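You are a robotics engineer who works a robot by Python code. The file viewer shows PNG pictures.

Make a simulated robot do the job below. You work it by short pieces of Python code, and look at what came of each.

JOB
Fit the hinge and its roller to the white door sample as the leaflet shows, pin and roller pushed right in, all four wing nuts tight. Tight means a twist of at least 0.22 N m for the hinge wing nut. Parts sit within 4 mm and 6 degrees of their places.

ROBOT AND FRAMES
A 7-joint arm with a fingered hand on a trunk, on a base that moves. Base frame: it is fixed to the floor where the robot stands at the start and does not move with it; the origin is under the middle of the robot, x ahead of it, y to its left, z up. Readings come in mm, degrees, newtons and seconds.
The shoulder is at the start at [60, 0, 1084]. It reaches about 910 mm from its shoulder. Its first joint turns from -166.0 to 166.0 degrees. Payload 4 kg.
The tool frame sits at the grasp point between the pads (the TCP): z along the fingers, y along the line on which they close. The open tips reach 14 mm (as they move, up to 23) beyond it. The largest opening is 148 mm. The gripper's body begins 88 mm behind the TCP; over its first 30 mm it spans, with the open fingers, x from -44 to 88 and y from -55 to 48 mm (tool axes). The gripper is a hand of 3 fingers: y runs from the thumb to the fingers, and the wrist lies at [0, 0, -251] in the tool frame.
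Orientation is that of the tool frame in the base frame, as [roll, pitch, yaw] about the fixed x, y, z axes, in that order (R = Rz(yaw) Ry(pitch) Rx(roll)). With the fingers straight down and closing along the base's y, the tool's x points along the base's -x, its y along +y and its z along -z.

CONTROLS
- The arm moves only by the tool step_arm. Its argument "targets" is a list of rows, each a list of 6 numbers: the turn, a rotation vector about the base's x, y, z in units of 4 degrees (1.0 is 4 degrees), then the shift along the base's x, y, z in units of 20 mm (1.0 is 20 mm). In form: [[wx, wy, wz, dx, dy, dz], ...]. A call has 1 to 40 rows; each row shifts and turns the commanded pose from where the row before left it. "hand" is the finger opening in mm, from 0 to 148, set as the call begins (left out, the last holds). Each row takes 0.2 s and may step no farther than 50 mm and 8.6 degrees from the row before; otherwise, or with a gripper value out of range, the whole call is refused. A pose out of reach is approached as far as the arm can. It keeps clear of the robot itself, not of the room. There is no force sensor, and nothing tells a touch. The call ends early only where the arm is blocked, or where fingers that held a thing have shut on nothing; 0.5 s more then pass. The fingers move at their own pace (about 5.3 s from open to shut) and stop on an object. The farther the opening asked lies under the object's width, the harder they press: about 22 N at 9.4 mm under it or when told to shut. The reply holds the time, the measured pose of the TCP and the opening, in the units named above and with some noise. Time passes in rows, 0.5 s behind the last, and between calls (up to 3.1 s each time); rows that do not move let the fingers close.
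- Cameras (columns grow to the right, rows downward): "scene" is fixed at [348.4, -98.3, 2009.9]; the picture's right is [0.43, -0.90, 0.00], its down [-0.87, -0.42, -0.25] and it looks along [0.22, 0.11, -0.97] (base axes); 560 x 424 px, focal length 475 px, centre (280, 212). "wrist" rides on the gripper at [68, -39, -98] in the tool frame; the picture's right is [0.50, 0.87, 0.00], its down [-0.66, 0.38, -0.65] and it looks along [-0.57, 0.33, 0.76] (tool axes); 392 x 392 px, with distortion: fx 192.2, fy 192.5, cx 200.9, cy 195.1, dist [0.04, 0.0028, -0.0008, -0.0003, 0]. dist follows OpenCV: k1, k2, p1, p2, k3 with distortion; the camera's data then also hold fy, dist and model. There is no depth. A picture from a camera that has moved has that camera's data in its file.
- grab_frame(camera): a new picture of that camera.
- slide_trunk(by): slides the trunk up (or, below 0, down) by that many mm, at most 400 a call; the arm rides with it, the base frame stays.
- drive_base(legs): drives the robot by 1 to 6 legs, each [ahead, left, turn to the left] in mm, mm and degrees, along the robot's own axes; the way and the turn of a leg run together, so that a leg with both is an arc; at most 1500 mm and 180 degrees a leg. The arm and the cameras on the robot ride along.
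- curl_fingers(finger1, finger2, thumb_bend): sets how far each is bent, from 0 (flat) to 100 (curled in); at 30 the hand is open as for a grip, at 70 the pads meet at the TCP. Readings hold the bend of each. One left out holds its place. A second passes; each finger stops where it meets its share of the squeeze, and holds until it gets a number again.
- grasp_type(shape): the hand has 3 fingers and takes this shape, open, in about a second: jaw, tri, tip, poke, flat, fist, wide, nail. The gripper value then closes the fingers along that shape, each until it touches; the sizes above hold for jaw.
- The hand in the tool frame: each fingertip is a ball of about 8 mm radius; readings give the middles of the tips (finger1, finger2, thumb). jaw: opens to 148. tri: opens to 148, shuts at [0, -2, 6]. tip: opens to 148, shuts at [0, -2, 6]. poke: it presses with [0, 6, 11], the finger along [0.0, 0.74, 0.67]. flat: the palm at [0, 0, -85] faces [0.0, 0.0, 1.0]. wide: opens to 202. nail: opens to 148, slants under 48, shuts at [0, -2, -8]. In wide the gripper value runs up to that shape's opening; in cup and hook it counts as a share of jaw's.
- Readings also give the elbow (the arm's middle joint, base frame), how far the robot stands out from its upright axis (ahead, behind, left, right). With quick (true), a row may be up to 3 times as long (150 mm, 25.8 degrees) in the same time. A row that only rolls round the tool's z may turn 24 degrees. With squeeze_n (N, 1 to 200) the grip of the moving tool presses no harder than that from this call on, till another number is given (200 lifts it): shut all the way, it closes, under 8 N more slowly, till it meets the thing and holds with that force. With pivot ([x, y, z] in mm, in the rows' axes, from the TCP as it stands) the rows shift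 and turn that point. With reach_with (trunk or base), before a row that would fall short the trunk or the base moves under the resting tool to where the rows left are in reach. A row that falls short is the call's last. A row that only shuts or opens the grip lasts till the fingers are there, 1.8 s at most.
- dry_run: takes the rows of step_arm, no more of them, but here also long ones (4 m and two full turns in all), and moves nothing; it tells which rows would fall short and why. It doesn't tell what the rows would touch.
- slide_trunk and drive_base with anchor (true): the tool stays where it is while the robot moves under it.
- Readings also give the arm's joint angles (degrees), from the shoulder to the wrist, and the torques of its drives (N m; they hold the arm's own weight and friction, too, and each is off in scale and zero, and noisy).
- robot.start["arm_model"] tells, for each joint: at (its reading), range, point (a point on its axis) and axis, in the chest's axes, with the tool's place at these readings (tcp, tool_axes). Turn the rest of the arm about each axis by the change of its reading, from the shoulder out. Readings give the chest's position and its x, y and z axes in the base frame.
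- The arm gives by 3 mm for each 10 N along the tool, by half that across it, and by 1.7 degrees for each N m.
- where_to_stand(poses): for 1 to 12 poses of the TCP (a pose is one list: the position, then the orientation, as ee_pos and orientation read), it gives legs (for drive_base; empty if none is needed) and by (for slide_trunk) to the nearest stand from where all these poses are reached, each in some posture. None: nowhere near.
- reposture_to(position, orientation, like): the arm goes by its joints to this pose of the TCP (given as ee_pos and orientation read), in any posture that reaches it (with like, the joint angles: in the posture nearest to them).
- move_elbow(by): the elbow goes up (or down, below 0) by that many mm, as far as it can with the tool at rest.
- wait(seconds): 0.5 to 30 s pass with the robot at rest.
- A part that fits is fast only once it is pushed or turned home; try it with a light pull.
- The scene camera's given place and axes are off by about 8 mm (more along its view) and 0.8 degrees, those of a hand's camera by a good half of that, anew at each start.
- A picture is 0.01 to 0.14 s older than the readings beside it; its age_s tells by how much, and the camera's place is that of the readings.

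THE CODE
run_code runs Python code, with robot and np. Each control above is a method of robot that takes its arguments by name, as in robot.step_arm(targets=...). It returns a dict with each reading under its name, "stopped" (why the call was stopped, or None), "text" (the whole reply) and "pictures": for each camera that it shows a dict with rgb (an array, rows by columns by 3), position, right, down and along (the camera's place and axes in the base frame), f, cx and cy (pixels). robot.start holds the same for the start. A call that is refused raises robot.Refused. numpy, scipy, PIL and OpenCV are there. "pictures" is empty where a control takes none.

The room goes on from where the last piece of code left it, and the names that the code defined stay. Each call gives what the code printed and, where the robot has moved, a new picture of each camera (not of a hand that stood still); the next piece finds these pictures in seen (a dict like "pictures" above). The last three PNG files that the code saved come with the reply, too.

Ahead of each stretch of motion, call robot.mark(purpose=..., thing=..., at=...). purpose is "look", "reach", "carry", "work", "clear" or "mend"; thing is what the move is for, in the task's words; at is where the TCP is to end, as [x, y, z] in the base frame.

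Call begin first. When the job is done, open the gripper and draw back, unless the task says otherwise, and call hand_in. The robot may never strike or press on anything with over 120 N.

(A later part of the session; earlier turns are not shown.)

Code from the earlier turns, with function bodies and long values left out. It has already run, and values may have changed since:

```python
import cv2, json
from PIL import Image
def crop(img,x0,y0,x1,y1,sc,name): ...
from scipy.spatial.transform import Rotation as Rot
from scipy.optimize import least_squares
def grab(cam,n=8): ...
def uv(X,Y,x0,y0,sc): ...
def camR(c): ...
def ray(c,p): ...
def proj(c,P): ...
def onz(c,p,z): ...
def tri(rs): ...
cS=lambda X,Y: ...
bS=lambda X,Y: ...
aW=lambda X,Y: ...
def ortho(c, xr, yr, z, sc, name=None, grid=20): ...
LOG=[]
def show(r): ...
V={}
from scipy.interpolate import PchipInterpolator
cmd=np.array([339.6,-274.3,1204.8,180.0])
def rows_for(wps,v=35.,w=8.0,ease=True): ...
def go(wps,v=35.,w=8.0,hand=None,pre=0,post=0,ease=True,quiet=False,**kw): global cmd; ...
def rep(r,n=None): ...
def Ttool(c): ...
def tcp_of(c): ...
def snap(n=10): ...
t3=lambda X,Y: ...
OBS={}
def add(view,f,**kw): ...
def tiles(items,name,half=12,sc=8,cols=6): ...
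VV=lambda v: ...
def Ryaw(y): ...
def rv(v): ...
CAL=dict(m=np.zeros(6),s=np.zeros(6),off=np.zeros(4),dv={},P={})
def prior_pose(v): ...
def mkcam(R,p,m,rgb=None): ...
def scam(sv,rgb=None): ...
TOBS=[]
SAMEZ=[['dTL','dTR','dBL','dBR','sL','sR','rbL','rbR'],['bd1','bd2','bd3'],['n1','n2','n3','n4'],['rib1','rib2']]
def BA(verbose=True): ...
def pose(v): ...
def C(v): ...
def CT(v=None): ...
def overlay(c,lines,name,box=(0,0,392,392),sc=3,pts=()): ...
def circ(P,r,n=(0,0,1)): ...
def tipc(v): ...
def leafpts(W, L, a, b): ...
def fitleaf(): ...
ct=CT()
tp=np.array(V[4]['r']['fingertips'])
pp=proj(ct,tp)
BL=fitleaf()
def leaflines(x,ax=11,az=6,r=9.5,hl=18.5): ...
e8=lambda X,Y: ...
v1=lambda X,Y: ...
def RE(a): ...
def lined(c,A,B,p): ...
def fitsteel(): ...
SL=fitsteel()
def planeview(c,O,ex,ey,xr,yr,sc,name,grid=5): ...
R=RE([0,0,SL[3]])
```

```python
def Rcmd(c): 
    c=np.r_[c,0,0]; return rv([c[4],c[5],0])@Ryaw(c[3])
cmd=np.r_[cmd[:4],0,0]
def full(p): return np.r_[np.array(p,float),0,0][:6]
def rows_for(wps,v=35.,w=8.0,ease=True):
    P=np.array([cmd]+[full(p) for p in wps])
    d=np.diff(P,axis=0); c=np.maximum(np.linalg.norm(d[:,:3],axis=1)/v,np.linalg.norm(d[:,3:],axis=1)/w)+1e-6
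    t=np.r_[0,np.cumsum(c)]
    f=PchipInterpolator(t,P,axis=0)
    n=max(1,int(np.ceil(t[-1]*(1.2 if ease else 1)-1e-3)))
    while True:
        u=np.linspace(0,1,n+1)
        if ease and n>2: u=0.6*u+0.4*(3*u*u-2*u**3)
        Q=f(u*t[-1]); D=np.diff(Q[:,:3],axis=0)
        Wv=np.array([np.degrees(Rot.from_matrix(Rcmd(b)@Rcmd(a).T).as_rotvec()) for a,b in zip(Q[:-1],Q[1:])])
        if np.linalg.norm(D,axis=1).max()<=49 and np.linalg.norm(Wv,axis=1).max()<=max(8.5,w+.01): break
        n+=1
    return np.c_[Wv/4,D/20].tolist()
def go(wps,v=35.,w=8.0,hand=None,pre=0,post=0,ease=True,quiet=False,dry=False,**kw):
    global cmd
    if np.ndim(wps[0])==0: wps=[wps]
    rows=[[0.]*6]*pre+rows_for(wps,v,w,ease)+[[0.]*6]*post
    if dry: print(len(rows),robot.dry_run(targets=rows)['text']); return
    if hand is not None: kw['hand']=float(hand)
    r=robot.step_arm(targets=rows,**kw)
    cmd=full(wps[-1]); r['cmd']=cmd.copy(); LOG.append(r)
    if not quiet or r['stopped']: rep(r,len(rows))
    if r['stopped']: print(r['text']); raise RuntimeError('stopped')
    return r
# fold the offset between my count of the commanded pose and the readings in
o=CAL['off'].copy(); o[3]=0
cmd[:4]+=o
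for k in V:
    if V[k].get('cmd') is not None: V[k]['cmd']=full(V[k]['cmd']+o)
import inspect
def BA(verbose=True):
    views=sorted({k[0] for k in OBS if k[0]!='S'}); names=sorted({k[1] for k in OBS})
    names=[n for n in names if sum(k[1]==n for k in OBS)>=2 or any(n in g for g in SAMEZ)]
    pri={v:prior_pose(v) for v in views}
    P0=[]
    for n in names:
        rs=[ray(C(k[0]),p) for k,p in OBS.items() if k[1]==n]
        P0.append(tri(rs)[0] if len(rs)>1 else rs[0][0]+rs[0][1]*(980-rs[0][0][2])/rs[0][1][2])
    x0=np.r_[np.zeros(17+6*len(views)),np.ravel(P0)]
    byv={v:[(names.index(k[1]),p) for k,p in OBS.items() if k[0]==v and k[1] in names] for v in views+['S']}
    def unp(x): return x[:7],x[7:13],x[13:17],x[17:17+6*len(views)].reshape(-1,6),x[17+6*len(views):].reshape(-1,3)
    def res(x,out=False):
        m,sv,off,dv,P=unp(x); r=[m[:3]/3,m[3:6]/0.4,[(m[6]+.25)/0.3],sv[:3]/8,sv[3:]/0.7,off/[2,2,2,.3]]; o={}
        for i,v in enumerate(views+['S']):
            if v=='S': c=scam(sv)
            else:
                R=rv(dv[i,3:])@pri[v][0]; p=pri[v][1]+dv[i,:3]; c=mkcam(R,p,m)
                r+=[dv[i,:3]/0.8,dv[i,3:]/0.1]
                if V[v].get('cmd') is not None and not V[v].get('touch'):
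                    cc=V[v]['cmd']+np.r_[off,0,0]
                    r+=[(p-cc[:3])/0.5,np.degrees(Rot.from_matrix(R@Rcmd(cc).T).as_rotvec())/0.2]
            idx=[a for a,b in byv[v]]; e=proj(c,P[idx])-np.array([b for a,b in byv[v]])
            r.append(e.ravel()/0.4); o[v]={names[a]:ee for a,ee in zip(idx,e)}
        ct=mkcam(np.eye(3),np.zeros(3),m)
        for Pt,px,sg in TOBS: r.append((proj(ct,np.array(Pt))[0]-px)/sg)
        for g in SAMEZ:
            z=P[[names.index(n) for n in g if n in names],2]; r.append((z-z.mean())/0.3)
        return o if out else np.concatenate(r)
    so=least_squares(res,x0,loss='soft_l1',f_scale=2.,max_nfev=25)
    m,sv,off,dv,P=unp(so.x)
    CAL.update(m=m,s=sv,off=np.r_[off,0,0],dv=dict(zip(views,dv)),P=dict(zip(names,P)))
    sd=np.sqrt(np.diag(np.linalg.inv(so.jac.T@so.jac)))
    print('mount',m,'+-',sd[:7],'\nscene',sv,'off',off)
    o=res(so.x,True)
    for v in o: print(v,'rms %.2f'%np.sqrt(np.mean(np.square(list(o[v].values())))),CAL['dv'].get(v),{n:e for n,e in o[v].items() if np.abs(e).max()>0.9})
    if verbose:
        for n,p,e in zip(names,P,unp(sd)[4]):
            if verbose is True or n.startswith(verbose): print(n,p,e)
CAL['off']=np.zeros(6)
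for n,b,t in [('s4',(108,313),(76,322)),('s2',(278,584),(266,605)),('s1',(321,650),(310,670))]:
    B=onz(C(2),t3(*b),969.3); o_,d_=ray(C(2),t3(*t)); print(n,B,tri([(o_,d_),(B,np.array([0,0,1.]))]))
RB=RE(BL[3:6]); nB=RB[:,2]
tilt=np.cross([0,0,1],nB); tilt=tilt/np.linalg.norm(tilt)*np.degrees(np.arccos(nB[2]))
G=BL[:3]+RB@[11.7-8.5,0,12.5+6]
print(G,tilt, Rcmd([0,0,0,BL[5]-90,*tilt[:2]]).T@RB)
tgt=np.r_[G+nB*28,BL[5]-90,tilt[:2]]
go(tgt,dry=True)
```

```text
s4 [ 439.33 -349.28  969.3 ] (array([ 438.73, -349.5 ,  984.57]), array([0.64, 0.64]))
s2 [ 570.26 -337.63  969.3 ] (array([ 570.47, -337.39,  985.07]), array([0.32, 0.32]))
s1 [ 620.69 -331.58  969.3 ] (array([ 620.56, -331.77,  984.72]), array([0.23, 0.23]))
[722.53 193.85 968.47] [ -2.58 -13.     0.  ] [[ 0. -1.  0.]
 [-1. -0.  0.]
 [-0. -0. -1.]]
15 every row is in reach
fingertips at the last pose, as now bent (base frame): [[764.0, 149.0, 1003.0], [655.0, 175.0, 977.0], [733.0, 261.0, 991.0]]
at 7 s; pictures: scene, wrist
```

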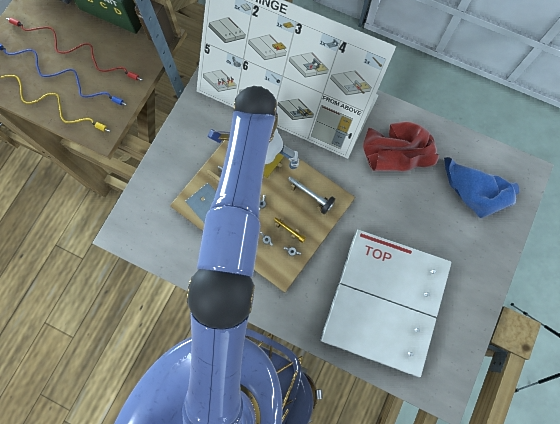

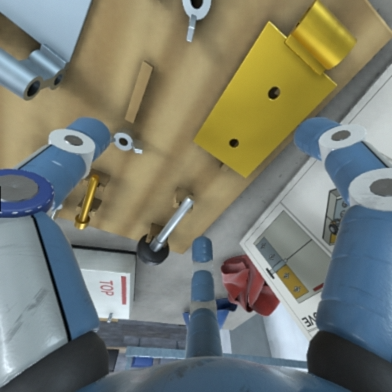

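```python
robot.mark(purpose='reach',thing='brass hinge leaf',at=[float(a) for a in G])
go(tgt,hand=42); k=snap()
overlay(C(k),leaflines(BL,11.7,7.5,9.3,17.5),'a.png',(0,0,392,392),3)
overlay(CT(k),tipc(k),'b.png',(120,110,290,260),6)
```

```text
rows 15 t 10.6 stop None 
 cmd [716.24 195.1  995.73 -13.45  -2.58 -13.  ] ee [715.8, 195.5, 995.1] [-179.5, -13.0, -13.4] gap 42.2 bend [59.0, 59.0, 59.0] 
 tips [[25.0, 14.8, 5.9], [-25.2, 14.6, 6.2], [0.6, -29.1, 6.1]] 
 q [-36.4, 44.4, -18.3, 64.5, 6.0, 62.0, 125.3] tau [0.09, -26.69, -1.25, -9.16, -0.09, -0.23, -0.05]
view 5
at 11 s; pictures: scene, wrist, a.png, b.png
```

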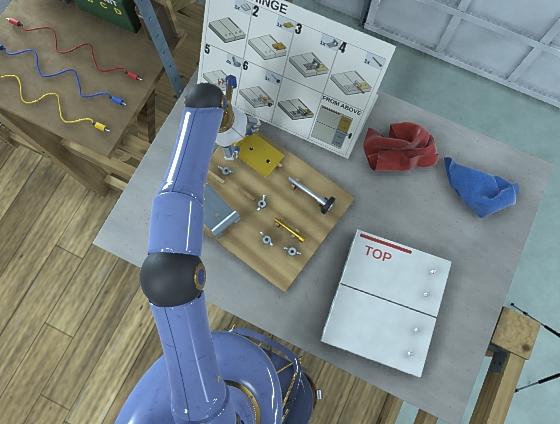

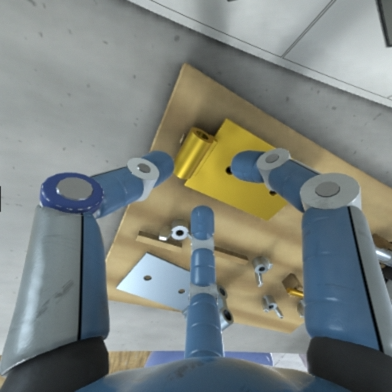

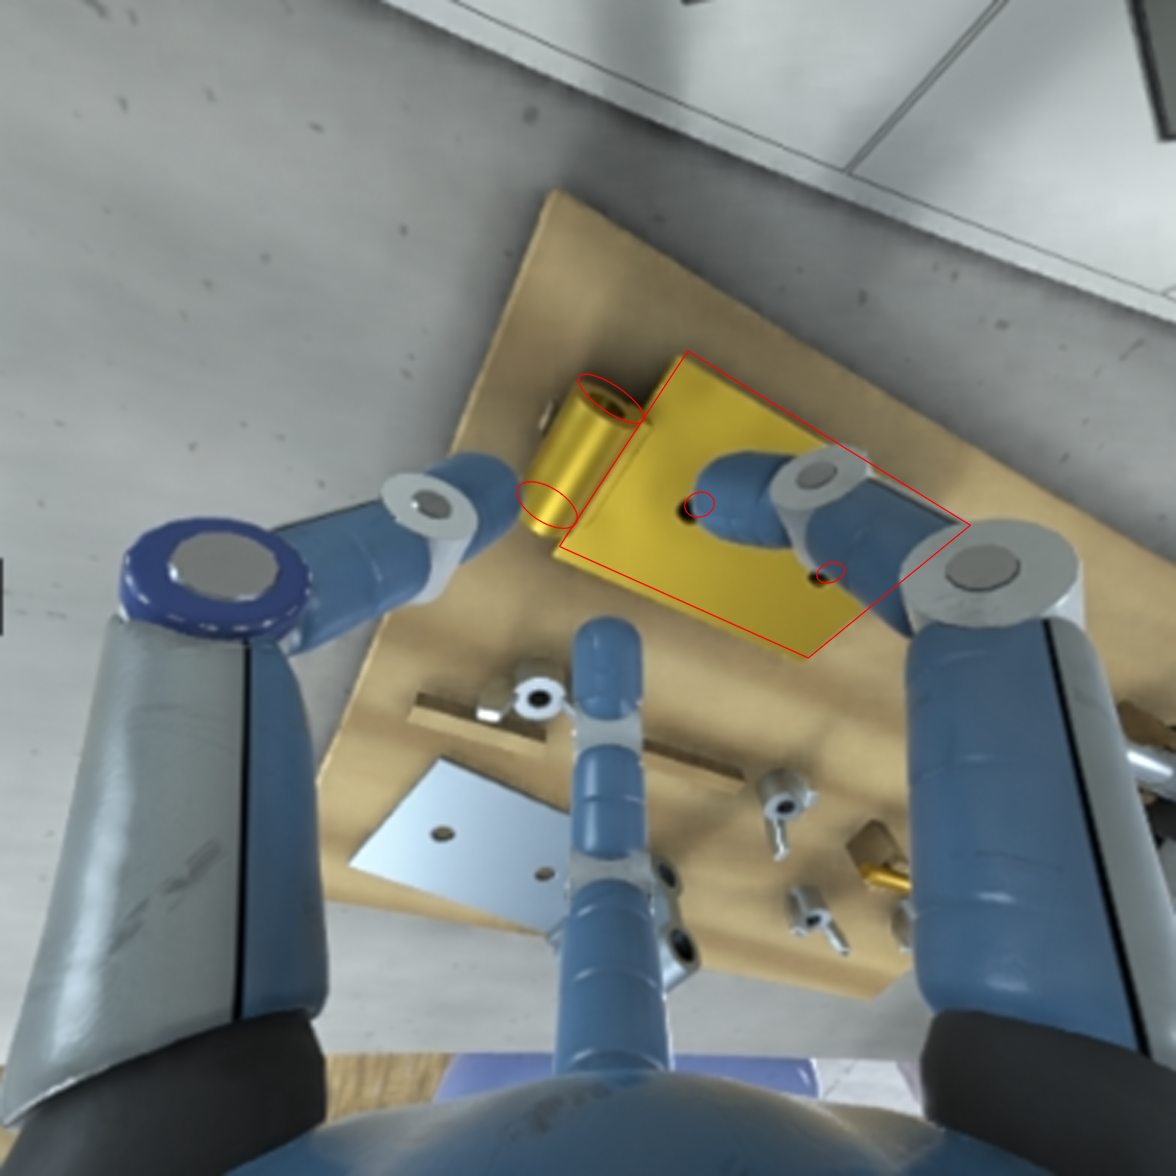

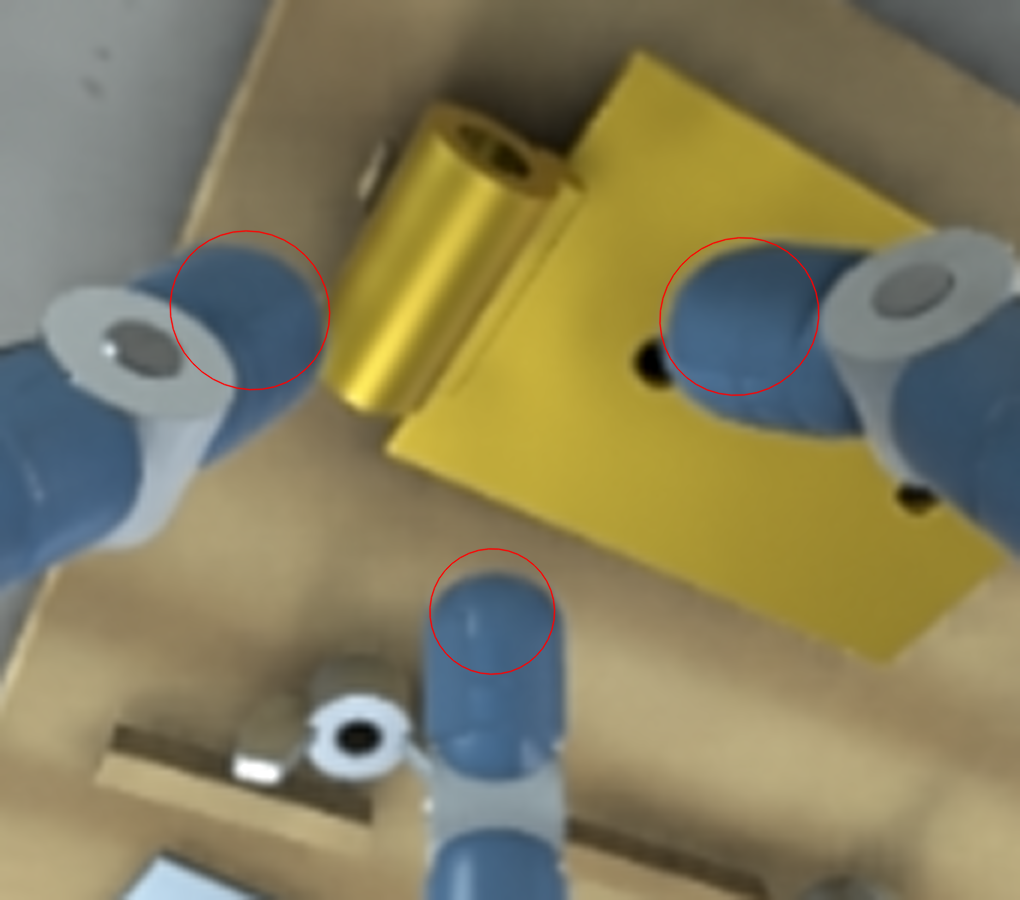

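```python
add(5,t3,bd4=(556,188),n4=(539,698),n3=(786,807),n2=(813,920),bd1=(875,999),sh2=(442,833),sh1=(544,874),sc1=(439,757),sc2=(348,864))
add(5,lambda X,Y:uv(X,Y,120,110,6),bc1=(638,50),bc4=(386,450),bc3=(884,667),bh1=(662,363),bh2=(920,495))
add('S',bS,bd4=(412,48),sc1=(239,365),sc2=(125,456),sh2=(213,445),sh1=(284,523))
add(1,v1,sc2=(1122,865),sc1=(1015,900),sh2=(1053,866))
SAMEZ[1].append('bd4'); SAMEZ.append(['sc1','sc2','sh1','sh2'])
tiles([('%s %s'%k,VV(k[0])['rgb'],p,[]) for k,p in OBS.items() if k[0] in(5,)],'b.png')
BA(); BL=fitleaf()
overlay(C(5),leaflines(BL,11.7,7.5,9.3,17.5),'a.png',(150,100,330,240),6)
```

```text
mount [-0.64 -1.53  2.16 -0.4   0.22 -0.07 -0.1 ] +- [0.49 0.45 1.02 0.1  0.1  0.11 0.25] 
scene [ 0.68  2.98  4.9   0.62 -0.46 -0.34] off [-0.01 -0.09 -0.07  0.03]
0 rms 0.36 [ 0.08  0.88  0.46  0.07 -0.02 -0.03] {'dBL': array([0.64, 1.25])}
1 rms 0.25 [ 0.17  0.57 -0.03  0.06 -0.03 -0.02] {}
2 rms 0.37 [-0.09 -0.27 -0.51 -0.01 -0.03 -0.  ] {}
3 rms 0.32 [-0.06 -0.78 -0.35  0.07  0.05  0.11] {}
4 rms 0.21 [-0.35 -0.01  0.19  0.05  0.04 -0.  ] {}
5 rms 0.40 [ 0.23 -0.36  0.19 -0.01 -0.06 -0.06] {'bd1': array([-1.96,  0.12])}
S rms 0.31 None {}
bc1 [758.56 183.54 955.1 ] [0.67 0.6  1.48]
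bc2 [733.26  83.52 956.3 ] [0.83 0.78 1.63]
bc3 [668.84  98.54 940.4 ] [0.56 0.63 1.42]
bc4 [692.52 199.22 942.07] [0.63 0.6  1.53]
bd1 [443.32 -55.82 935.28] [0.59 0.67 1.31]
bd2 [ 715.13 -110.18  935.68] [0.77 0.73 1.34]
bd3 [511.9  275.81 935.45] [1.05 1.31 1.35]
bd4 [784.07 219.89 935.45] [0.76 0.7  1.36]
bh1 [718.41 163.52 948.06] [0.61 0.57 1.47]
bh2 [706.58 112.71 947.13] [0.58 0.59 1.38]
dBL [ 380.69 -170.23  967.23] [0.67 0.7  1.35]
dBR [ 403.62 -387.71  967.33] [1.09 0.94 1.35]
dTL [ 638.42 -144.89  967.11] [0.67 0.62 1.32]
dTR [ 658.79 -361.42  967.32] [1.06 0.82 1.35]
n1 [533.02 -32.55 949.29] [0.56 0.58 1.28]
n2 [532.82  31.9  949.15] [0.55 0.58 1.27]
n3 [604.53  79.5  949.32] [0.53 0.54 1.25]
n4 [641.73 192.11 949.16] [0.76 0.69 1.29]
rbL [ 629.71 -155.66  967.5 ] [0.67 0.63 1.32]
rbR [ 641.42 -274.33  967.44] [0.83 0.7  1.34]
rib1 [602.98  99.42 944.61] [0.61 0.58 1.33]
rib2 [610.6   98.61 944.82] [0.59 0.57 1.33]
sL [ 510.   -157.94  967.33] [0.74 0.66 1.35]
sR [ 531.77 -374.23  967.37] [1.07 0.78 1.35]
sc1 [598.97 220.7  939.44] [0.88 0.75 1.35]
sc2 [535.59 247.58 939.64] [0.95 0.84 1.35]
sh1 [537.66 165.62 939.64] [0.94 0.8  1.35]
sh2 [558.2  213.2  939.58] [0.89 0.78 1.34]
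[725.39 191.43 948.43 -11.68  -0.65  76.63  68.99 103.65  28.75  80.84] 0.8473891238622855
at 11 s; pictures: b.png, a.png
```

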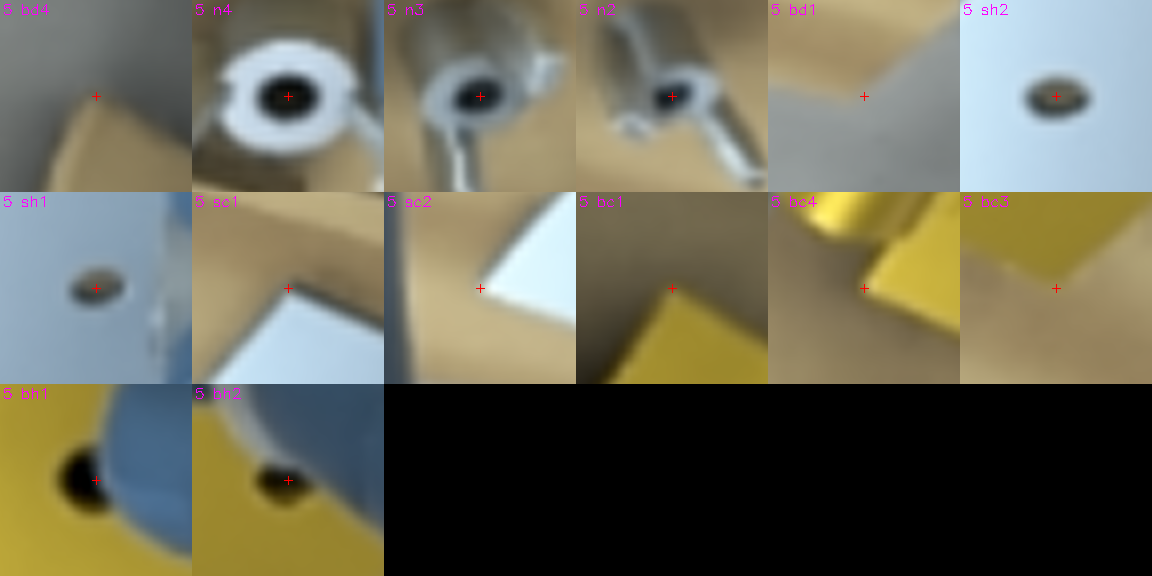

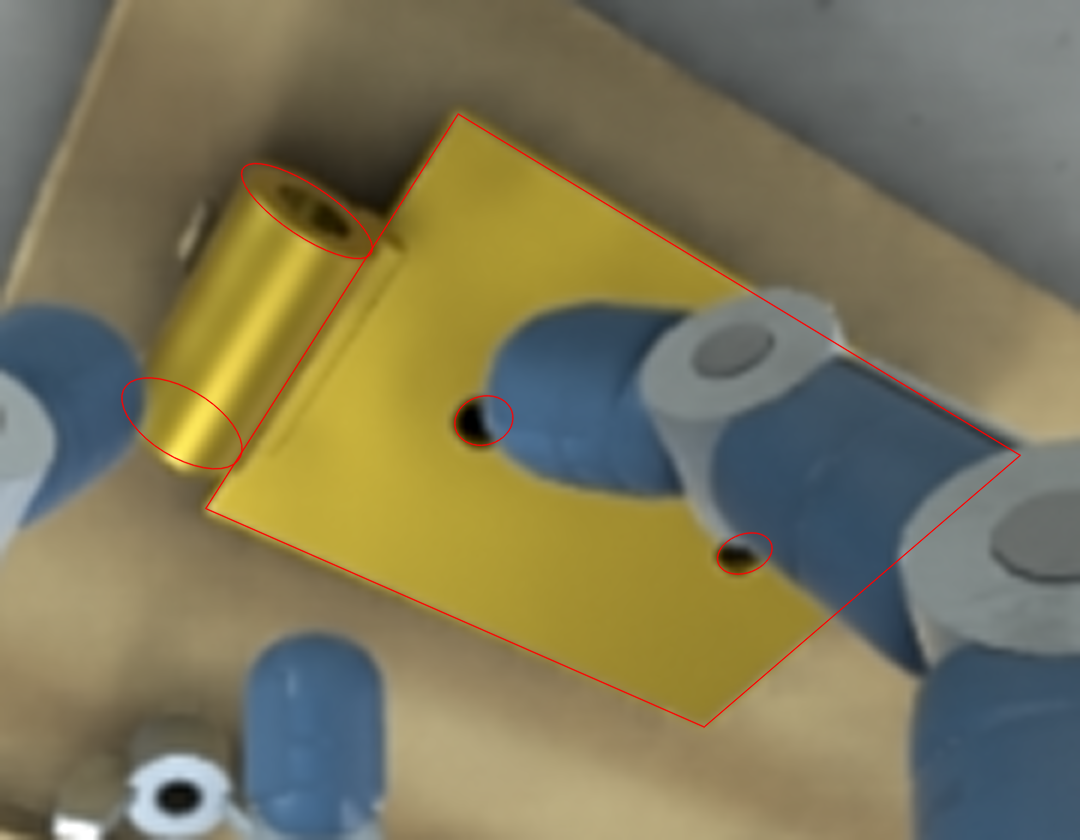

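```python
OBS[(5,'bd1')]=OBS[(5,'bd1')]+[-1.5,1.0]
RB=RE(BL[3:6]); nB=RB[:,2]
tilt=np.cross([0,0,1],nB); tilt=tilt/np.linalg.norm(tilt)*np.degrees(np.arccos(nB[2]))
G=BL[:3]+RB@[11.5-8.0,0,12.2+6]
go(np.r_[G,BL[5]-90,tilt[:2]],v=12); k=snap()
def grip(hand,n=1,**kw):
    r=robot.step_arm(targets=[[0.]*6]*n,hand=float(hand),**kw); r['cmd']=cmd.copy(); LOG.append(r); rep(r,n); return r
overlay(C(k),leaflines(BL,11.5,7.5,9.3,17.5),'a.png',(130,100,330,260),5)
grip(0); k=snap(); V[k]['touch']=True
overlay(C(k),leaflines(BL,11.5,7.5,9.3,17.5),'b.png',(130,100,330,260),5)
```

```text
rows 4 t 11.9 stop None 
 cmd [722.57 195.49 966.29 -13.37  -2.08 -11.51] ee [722.8, 196.3, 965.4] [-179.4, -11.4, -13.6] gap 42.2 bend [59.0, 59.0, 59.0] 
 tips [[25.0, 14.8, 5.9], [-25.2, 14.6, 6.2], [0.6, -29.1, 6.1]] 
 q [-34.7, 48.2, -17.3, 62.5, 7.3, 61.2, 124.4] tau [-0.09, -27.36, -1.47, -8.86, 0.01, -0.21, -0.03]
view 6
rows 1 t 13.3 stop None 
 cmd [722.57 195.49 966.29 -13.37  -2.08 -11.51] ee [722.3, 196.0, 967.6] [-179.4, -11.5, -13.6] gap 24.1 bend [64.0, 62.0, 63.0] 
 tips [[15.3, 9.8, 6.6], [-17.4, 11.0, 7.2], [-0.1, -20.4, 4.7]] 
 q [-34.8, 48.1, -17.4, 62.5, 7.2, 61.3, 124.5] tau [-0.61, -25.16, -1.04, -8.79, 0.14, -0.1, -0.04]
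view 7
at 13 s; pictures: scene, wrist, a.png, b.png
```

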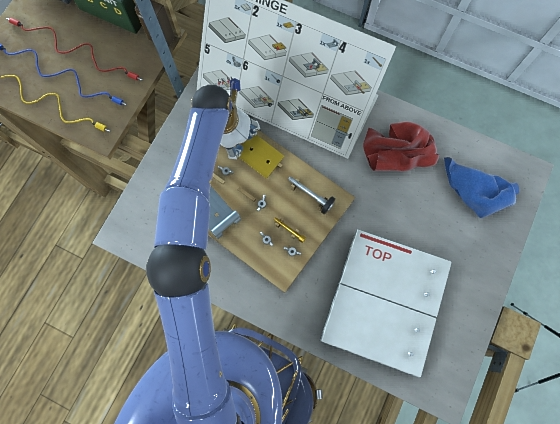

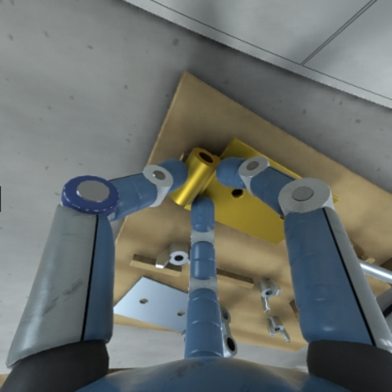

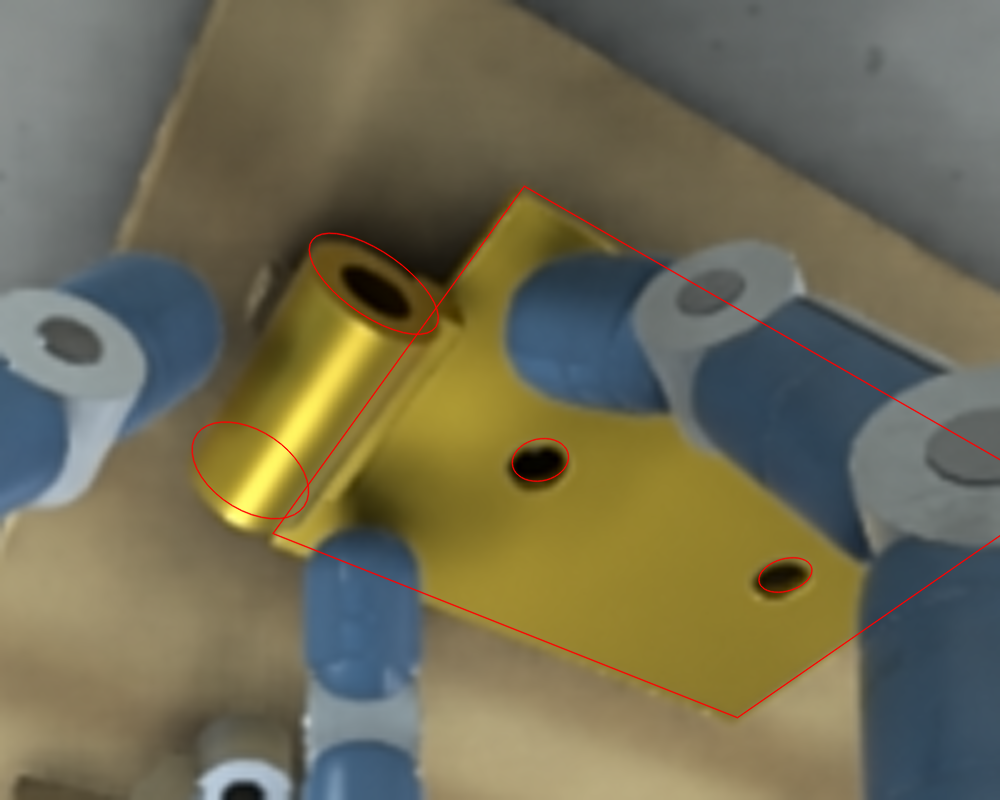

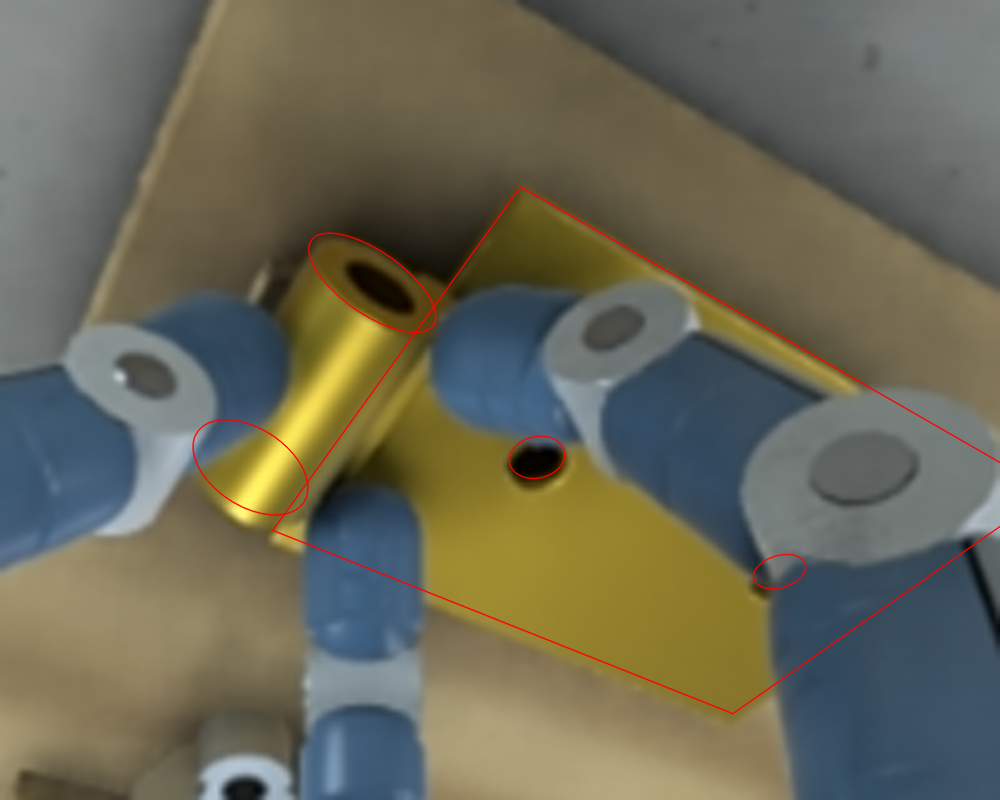

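```python
robot.mark(purpose='carry',thing='brass hinge leaf',at=[535,-338,990])
go(np.r_[G+[-2,-2,15],cmd[3:]],v=8); k=snap()
crop(V[k]['rgb'],130,100,350,270,5,'a.png')
```

```text
rows 3 t 14.4 stop stopped in row 3: the held thing left the tool; the commanded pose is now the measured one 
 cmd [720.57 193.49 981.29 -13.37  -2.08 -11.51] ee [720.0, 194.3, 982.2] [-179.4, -11.5, -13.6] gap 17.1 bend [71.0, 71.0, 65.0] 
 tips [[6.8, 2.7, 2.8], [-8.1, 2.9, 0.9], [0.0, -12.1, 3.1]] 
 q [-34.9, 46.6, -17.5, 62.6, 7.1, 62.7, 124.3] tau [-0.14, -26.12, -1.4, -9.76, -0.08, -0.09, 0.0]
time: 14.4
ee_pos: [720.0, 194.3, 982.2]
orientation: [-179.4, -11.5, -13.6]
finger_gap: 17.1
shape: jaw
bend: [71.0, 71.0, 65.0]
fingertips: [[6.8, 2.7, 2.8], [-8.1, 2.9, 0.9], [0.0, -12.1, 3.1]]
joint angles: [-34.9, 46.6, -17.5, 62.6, 7.1, 62.7, 124.3]
joint torques: [-0.14, -26.12, -1.4, -9.76, -0.08, -0.09, 0.0]
elbow: [368.2, 94.4, 1290.0]
joints allow a turn about the tool's z of: [60.0, -320.0]
trunk travel left (down, up): [-519.0, 71.0]
robot x, y, heading: [85.9, -48.5, -0.2]
stands out: [714.0, 340.0, 312.0, 309.0]
chest position: [84.3, -51.6, 1084.1]
chest axes: [[1.0, -0.0018, -0.0002], [0.0018, 1.0, -0.0002], [0.0002, 0.0002, 1.0]]
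stopped in row 3: the held thing left the tool; the commanded pose is now the measured one
Traceback (most recent call last):
  File "code18", line 3, in <module>
    go(np.r_[G+[-2,-2,15],cmd[3:]],v=8); k=snap()
    ~~^^^^^^^^^^^^^^^^^^^^^^^^^^^^^^^^^
  File "code14", line 29, in go
    if r['stopped']: print(r['text']); raise RuntimeError('stopped')
                                       ^^^^^^^^^^^^^^^^^^^^^^^^^^^^^
RuntimeError: stopped
at 15 s; pictures: scene, wrist
```

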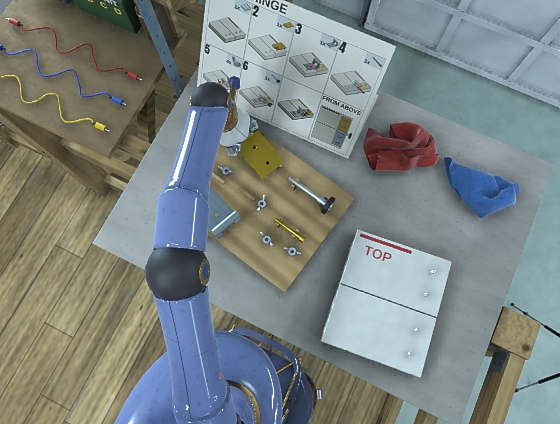

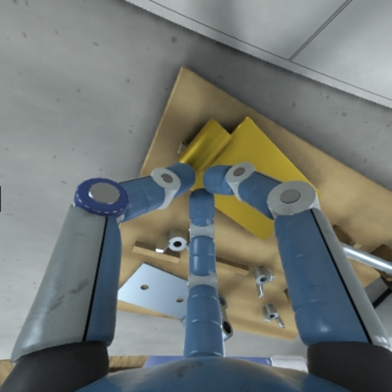

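```python
k=snap(); V[k]['touch']=True
S1=grab('scene',12)
crop(V[k]['rgb'],130,90,350,270,5,'a.png'); crop(S1['rgb'],215,112,305,192,11,'b.png'); print(tcp_of(V[k]))
```

```text
view 8
(array([721.3 , 192.69, 981.4 ]), array([-179.42,  -11.51,  -13.55]))
at 15 s; pictures: a.png, b.png
```

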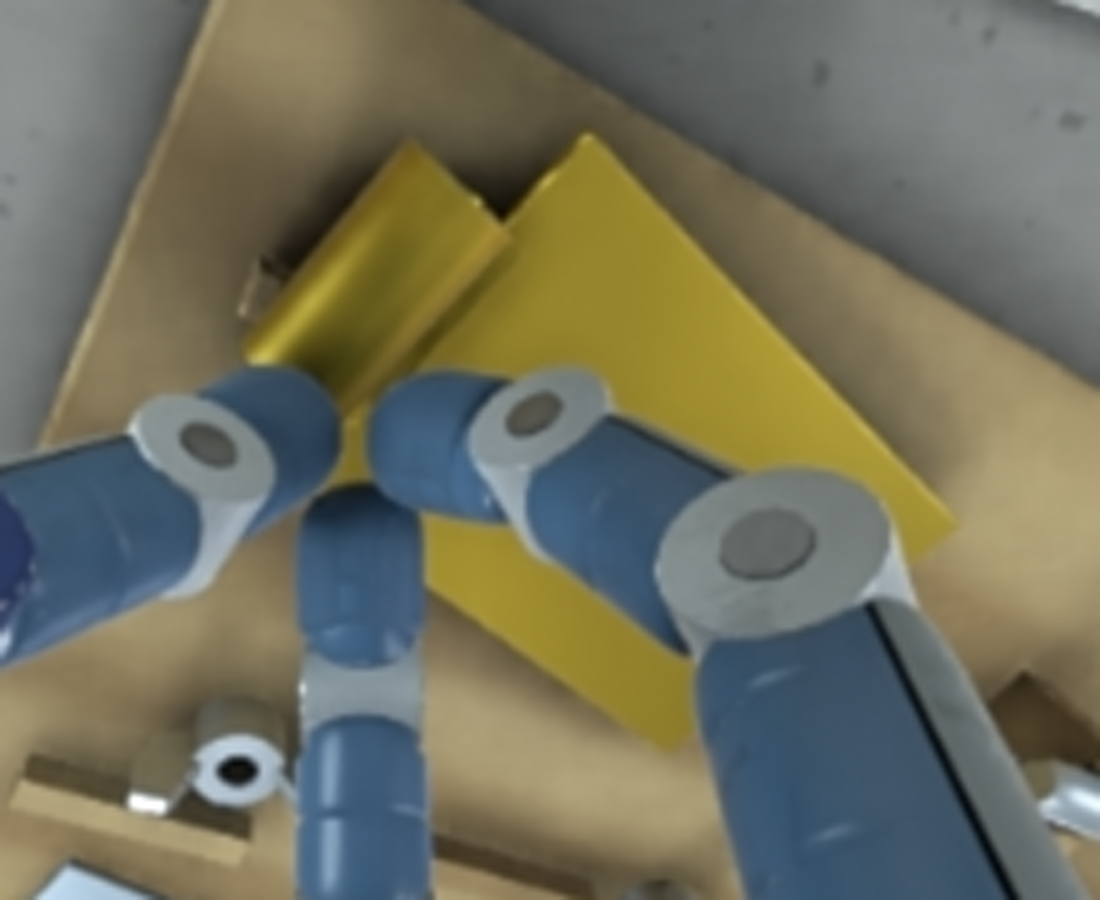

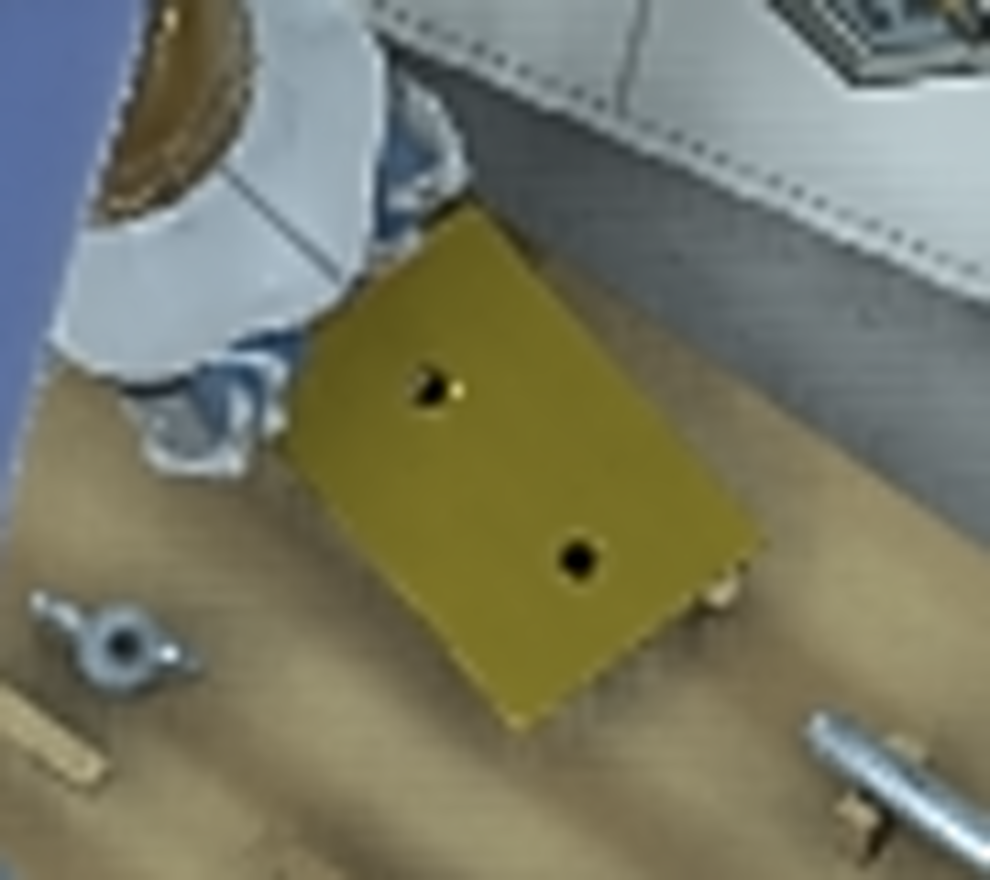

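```python
def blob(img,p,rad=6,dark=True,it=3):
    g=np.asarray(img,np.float32).mean(2); p=np.array(p,float); sc=6
    for i in range(it):
        M=np.float32([[sc,0,-(p[0]-rad)*sc],[0,sc,-(p[1]-rad)*sc]]); n=int(2*rad*sc)+1
        t=cv2.warpAffine(g,M,(n,n),flags=cv2.INTER_CUBIC)
        if not dark: t=255-t
        yy,xx=np.mgrid[:n,:n]; rr=np.hypot(xx-rad*sc,yy-rad*sc)
        lo=t[rr<3*sc].min(); hi=np.median(t[(rr>rad*sc*.8)&(rr<rad*sc)])
        nl,lab=cv2.connectedComponents((t<(lo+hi)/2).astype(np.uint8))
        j=np.argmin(np.where(rr<3*sc,t,999)); m=lab==lab.ravel()[j]
        p=p+np.array([xx[m].mean(),yy[m].mean()])/sc-rad
    return p
LD=(68.8,103.5,28.7,80.9)
def fitpose(obs,x0,model=None,lines=(),fix=None):
    m=model or leafpts(*LD)
    def res(x):
        R=RE(x[3:6]); r=[]
        for c,n,p in obs: r+=list(proj(c,x[:3]+R@np.array(m[n] if isinstance(n,str) else n))[0]-p)
        for c,A,B,p in lines: r.append(lined(c,x[:3]+R@np.array(m[A]),x[:3]+R@np.array(m[B]),p))
        if fix: r+=[(x[i]-v)/sg*0.3 for i,v,sg in fix]
        return r
    so=least_squares(res,np.array(x0[:6],float)); sd=0.3*np.sqrt(np.diag(np.linalg.pinv(so.jac.T@so.jac)))
    print('pose',so.x,'+-',sd,'\n res',so.fun); return np.r_[so.x,LD]
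for v in (6,8):
    for n,rad in [('n4',6),('n3',5),('sh2',7),('sh1',6)]:
        OBS[(v,n)]=blob(V[v]['rgb'],proj(C(v),CAL['P'][n])[0],rad)
    for n in ['bd4','sc1','sc2']: OBS[(v,n)]=proj(C(v),CAL['P'][n])[0]
for n,rad in [('bh1',9),('bh2',8)]: OBS[(6,n)]=blob(V[6]['rgb'],proj(C(6),CAL['P'][n])[0],rad)
add(6,lambda X,Y:uv(X,Y,130,100,5),bc1=(524,188),bc4=(269,543),bc3=(733,722))
tiles([('%s %s'%k,VV(k[0])['rgb'],p,[]) for k,p in OBS.items() if k[0] in(6,8)],'b.png')
```

```text
at 15 s; pictures: b.png
```

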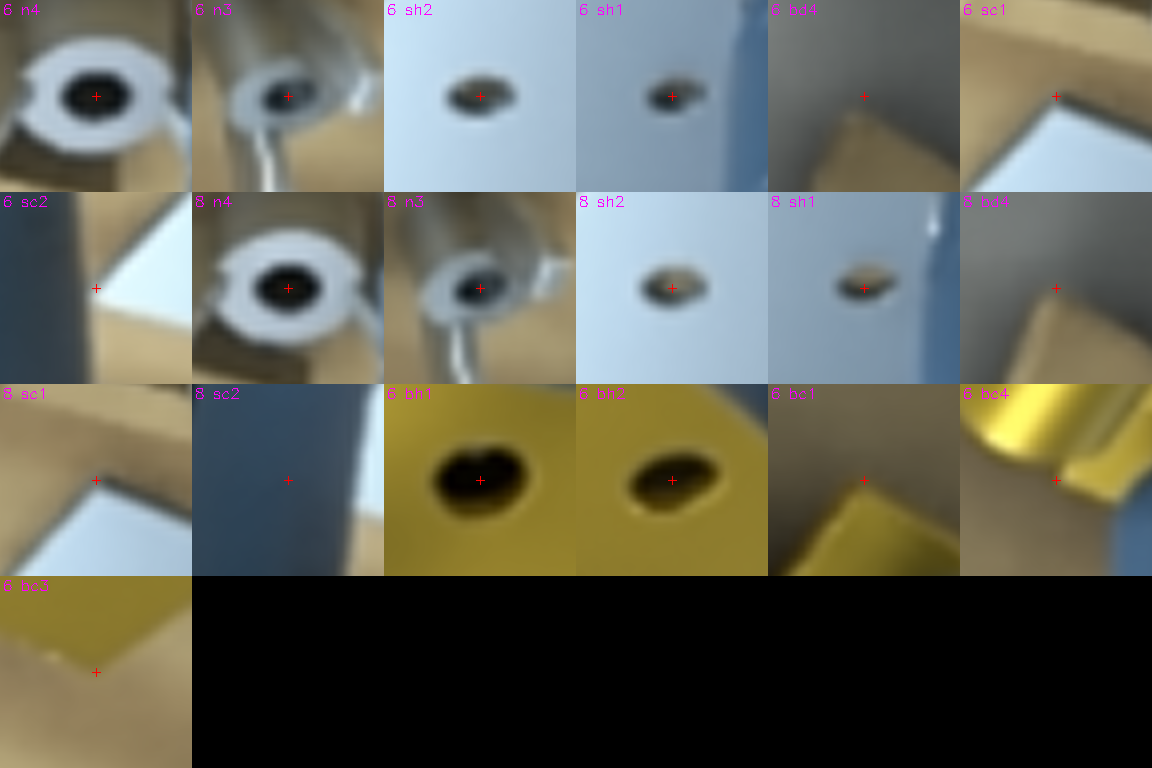

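```python
OBS.pop((8,'sc2'))
def adj(v,n,dx,dy,sc=8): OBS[(v,n)]=OBS[(v,n)]+np.array([dx,dy])/sc
adj(6,'bd4',-9,9);adj(6,'sc1',0,6);adj(6,'sc2',-4,12);adj(6,'sh1',3,-1);adj(8,'sh1',3,-5);adj(8,'sh2',1,-2);adj(8,'bd4',-4,0);adj(8,'sc1',0,2)
BA(False); BL0=fitleaf()
sc1=scam(CAL['s'],S1['rgb']); f1=lambda X,Y:uv(X,Y,215,112,11); f8=lambda X,Y:uv(X,Y,130,90,5)
BL=fitpose([(sc1,'bc1',f1(470,198)),(sc1,'bc2',f1(773,541)),(sc1,'bc3',f1(520,738)),(sc1,'bh1',f1(431,386)),(sc1,'bh2',f1(578,559)),(C(8),'bc1',f8(588,130)),(C(8),'bc2',f8(960,524)),(C(8),'bc3',f8(668,754))],BL,lines=[(C(8),'bc3','bc4',f8(430,587)),(C(8),'bc1','bc4',f8(515,208))])
overlay(C(8),leaflines(BL,11.5,7,9.3,17.5),'a.png',(130,90,350,270),5)
ct=CT()
def side(p,which,hw):
    e=np.array([0,-1,0.]) if which=='t' else np.array([.866,.5,0]); n=np.array([1,0,0.]) if which=='t' else np.array([.5,-.866,0])
    o,d=ray(ct,t3(*p)); P=o+d*(hw-o@n)/(d@n); return np.array([P@e,P[2]])
for hw in (9,10,11):
  for b,a in [(30,[(141,384),(100,562),(1069,386),(1128,559)]),(38,[(221,421),(40,565),(1023,406),(1158,563)]),(59,[(431,505),(223,567),(816,474),(982,567)])]:
    print(hw,b,'thumb',side(a[0],'t',hw),side(a[1],'t',hw+3),'f1',side(a[2],'f',hw),side(a[3],'f',hw+1))
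```

```text
mount [-0.6  -1.64  2.3  -0.35  0.26 -0.09 -0.22] +- [0.46 0.44 1.02 0.1  0.1  0.11 0.24] 
scene [-0.6   3.43  4.41  0.6  -0.53 -0.32] off [ 0.15 -0.04 -0.21 -0.  ]
0 rms 0.37 [ 0.16  0.93  0.51  0.09 -0.03 -0.04] {'dBL': array([0.64, 1.22])}
1 rms 0.26 [ 0.23  0.61  0.04  0.09 -0.04 -0.04] {}
2 rms 0.37 [ 0.03 -0.18 -0.53 -0.   -0.04 -0.01] {}
3 rms 0.33 [ 0.02 -0.74 -0.38  0.06  0.06  0.1 ] {}
4 rms 0.21 [-0.31  0.01  0.14  0.04  0.04 -0.05] {}
5 rms 0.21 [ 0.01 -0.23  0.3   0.05 -0.06 -0.03] {}
6 rms 0.17 [-0.13 -0.34  0.28 -0.04 -0.09  0.07] {}
8 rms 0.07 [-0.03 -0.01 -0.37  0.   -0.01  0.01] {}
S rms 0.32 None {}
[725.36 191.56 948.47 -11.06  -0.97  76.66  69.27 103.63  28.72  80.73] 0.9657511217855017
pose [737.02 185.24 948.5    0.47  -0.07  64.67] +- [0.18 0.19 0.56 0.41 0.31 0.14] 
 res [ 0.01  0.23 -0.52 -0.17  0.05 -0.85 -0.16 -0.09  0.08 -0.12 -0.17  0.13 -0.21  0.1   0.08 -0.06 -0.43  0.42]
9 30 thumb [ 78.29 -17.02] [ 64.82 -50.36] f1 [ 77.67 -17.21] [ 65.91 -48.94]
9 38 thumb [ 68.56 -17.48] [ 67.97 -52.81] f1 [ 72.23 -17.17] [ 67.38 -50.53]
9 59 thumb [ 38.65 -15.65] [ 56.23 -45.8 ] f1 [ 44.87 -11.48] [ 55.18 -43.47]
10 30 thumb [ 77.65 -18.37] [ 64.39 -51.19] f1 [ 77.01 -18.52] [ 65.44 -49.73]
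10 38 thumb [ 68.09 -18.82] [ 67.49 -53.58] f1 [ 71.66 -18.48] [ 66.88 -51.3 ]
10 59 thumb [ 38.69 -17.03] [ 55.95 -46.71] f1 [ 44.76 -12.88] [ 54.89 -44.36]
11 30 thumb [ 77.02 -19.72] [ 63.96 -52.01] f1 [ 76.35 -19.83] [ 64.97 -50.53]
11 38 thumb [ 67.62 -20.16] [ 67.   -54.36] f1 [ 71.09 -19.79] [ 66.38 -52.06]
11 59 thumb [ 38.73 -18.4 ] [ 55.68 -47.61] f1 [ 44.64 -14.28] [ 54.6  -45.25]
at 15 s; pictures: a.png
```

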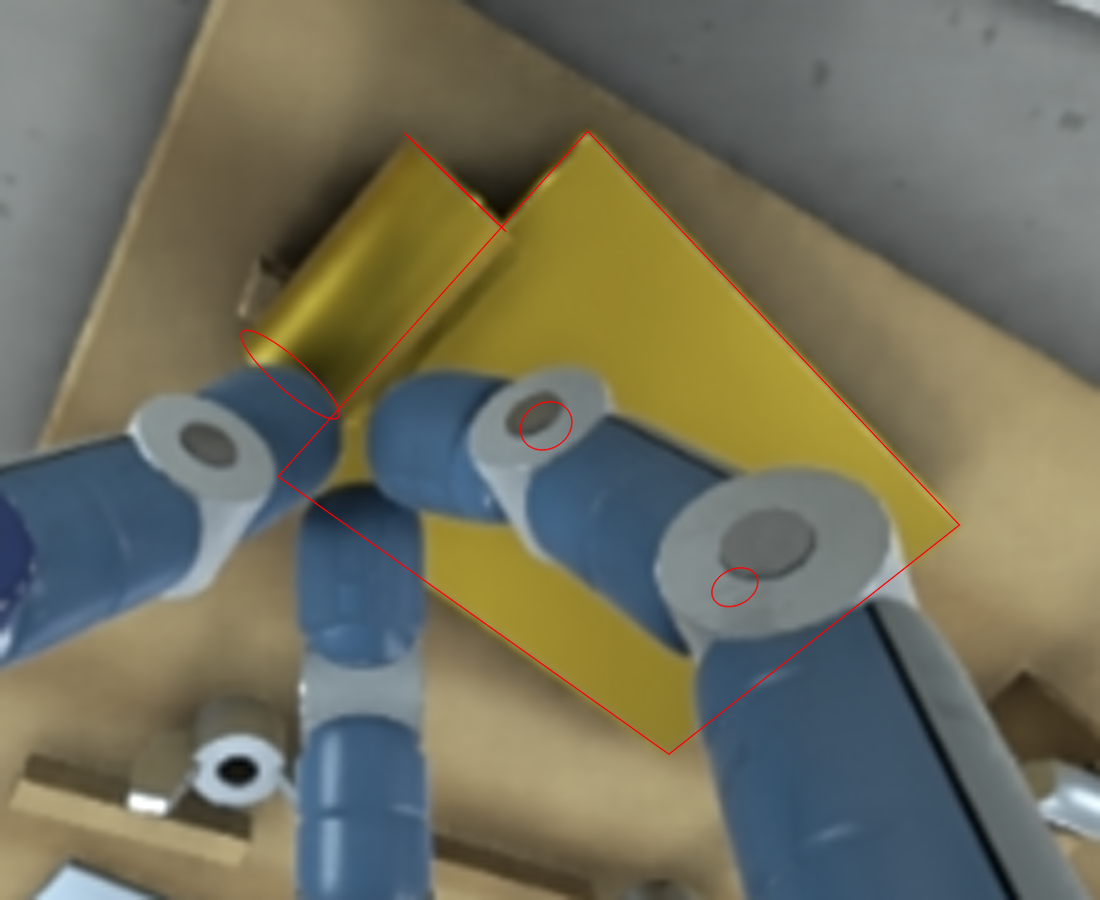

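```python
R8,p8=pose(8); print(p8,cmd)
cmd[:3]=p8-CAL['off'][:3]
RB=RE([0,0,BL[5]])
G=BL[:3]+RB@[-62.5,0,0]; G[2]=952.2
psi=BL[5]-30
robot.mark(purpose='mend',thing='brass hinge leaf',at=[float(a) for a in G])
go([np.r_[cmd[:3]+[-3,-12,10],cmd[3]+8,cmd[4:]*.7],np.r_[G[:2],975,psi,0,0]],v=8,w=5,hand=94); k=snap()
def tipsat(c,r): return [c[:3]+Rcmd(c)@np.array([r*np.cos(a),r*np.sin(a),6]) for a in np.radians([30,150,270])]
overlay(C(k),leaflines(BL,11.5,7,9.3,17.5)+[circ(p,8) for p in tipsat(np.r_[G,psi],49)],'a.png',(0,0,392,392),3)
```

```text
[720.62 193.49 981.43] [720.57 193.49 981.29 -13.37  -2.08 -11.51]
rows 13 t 17.9 stop None 
 cmd [710.28 128.75 975.    34.67   0.     0.  ] ee [709.7, 128.9, 975.7] [179.9, 0.2, 34.4] gap 93.8 bend [45.0, 45.0, 45.0] 
 tips [[47.1, 26.7, 5.5], [-46.0, 27.6, 5.0], [0.2, -55.4, 5.9]] 
 q [-20.4, 48.0, -5.4, 58.4, 4.0, 73.8, 71.2] tau [-0.32, -26.22, -0.51, -9.57, 0.12, 0.05, -0.03]
view 9
at 18 s; pictures: scene, wrist, a.png
```

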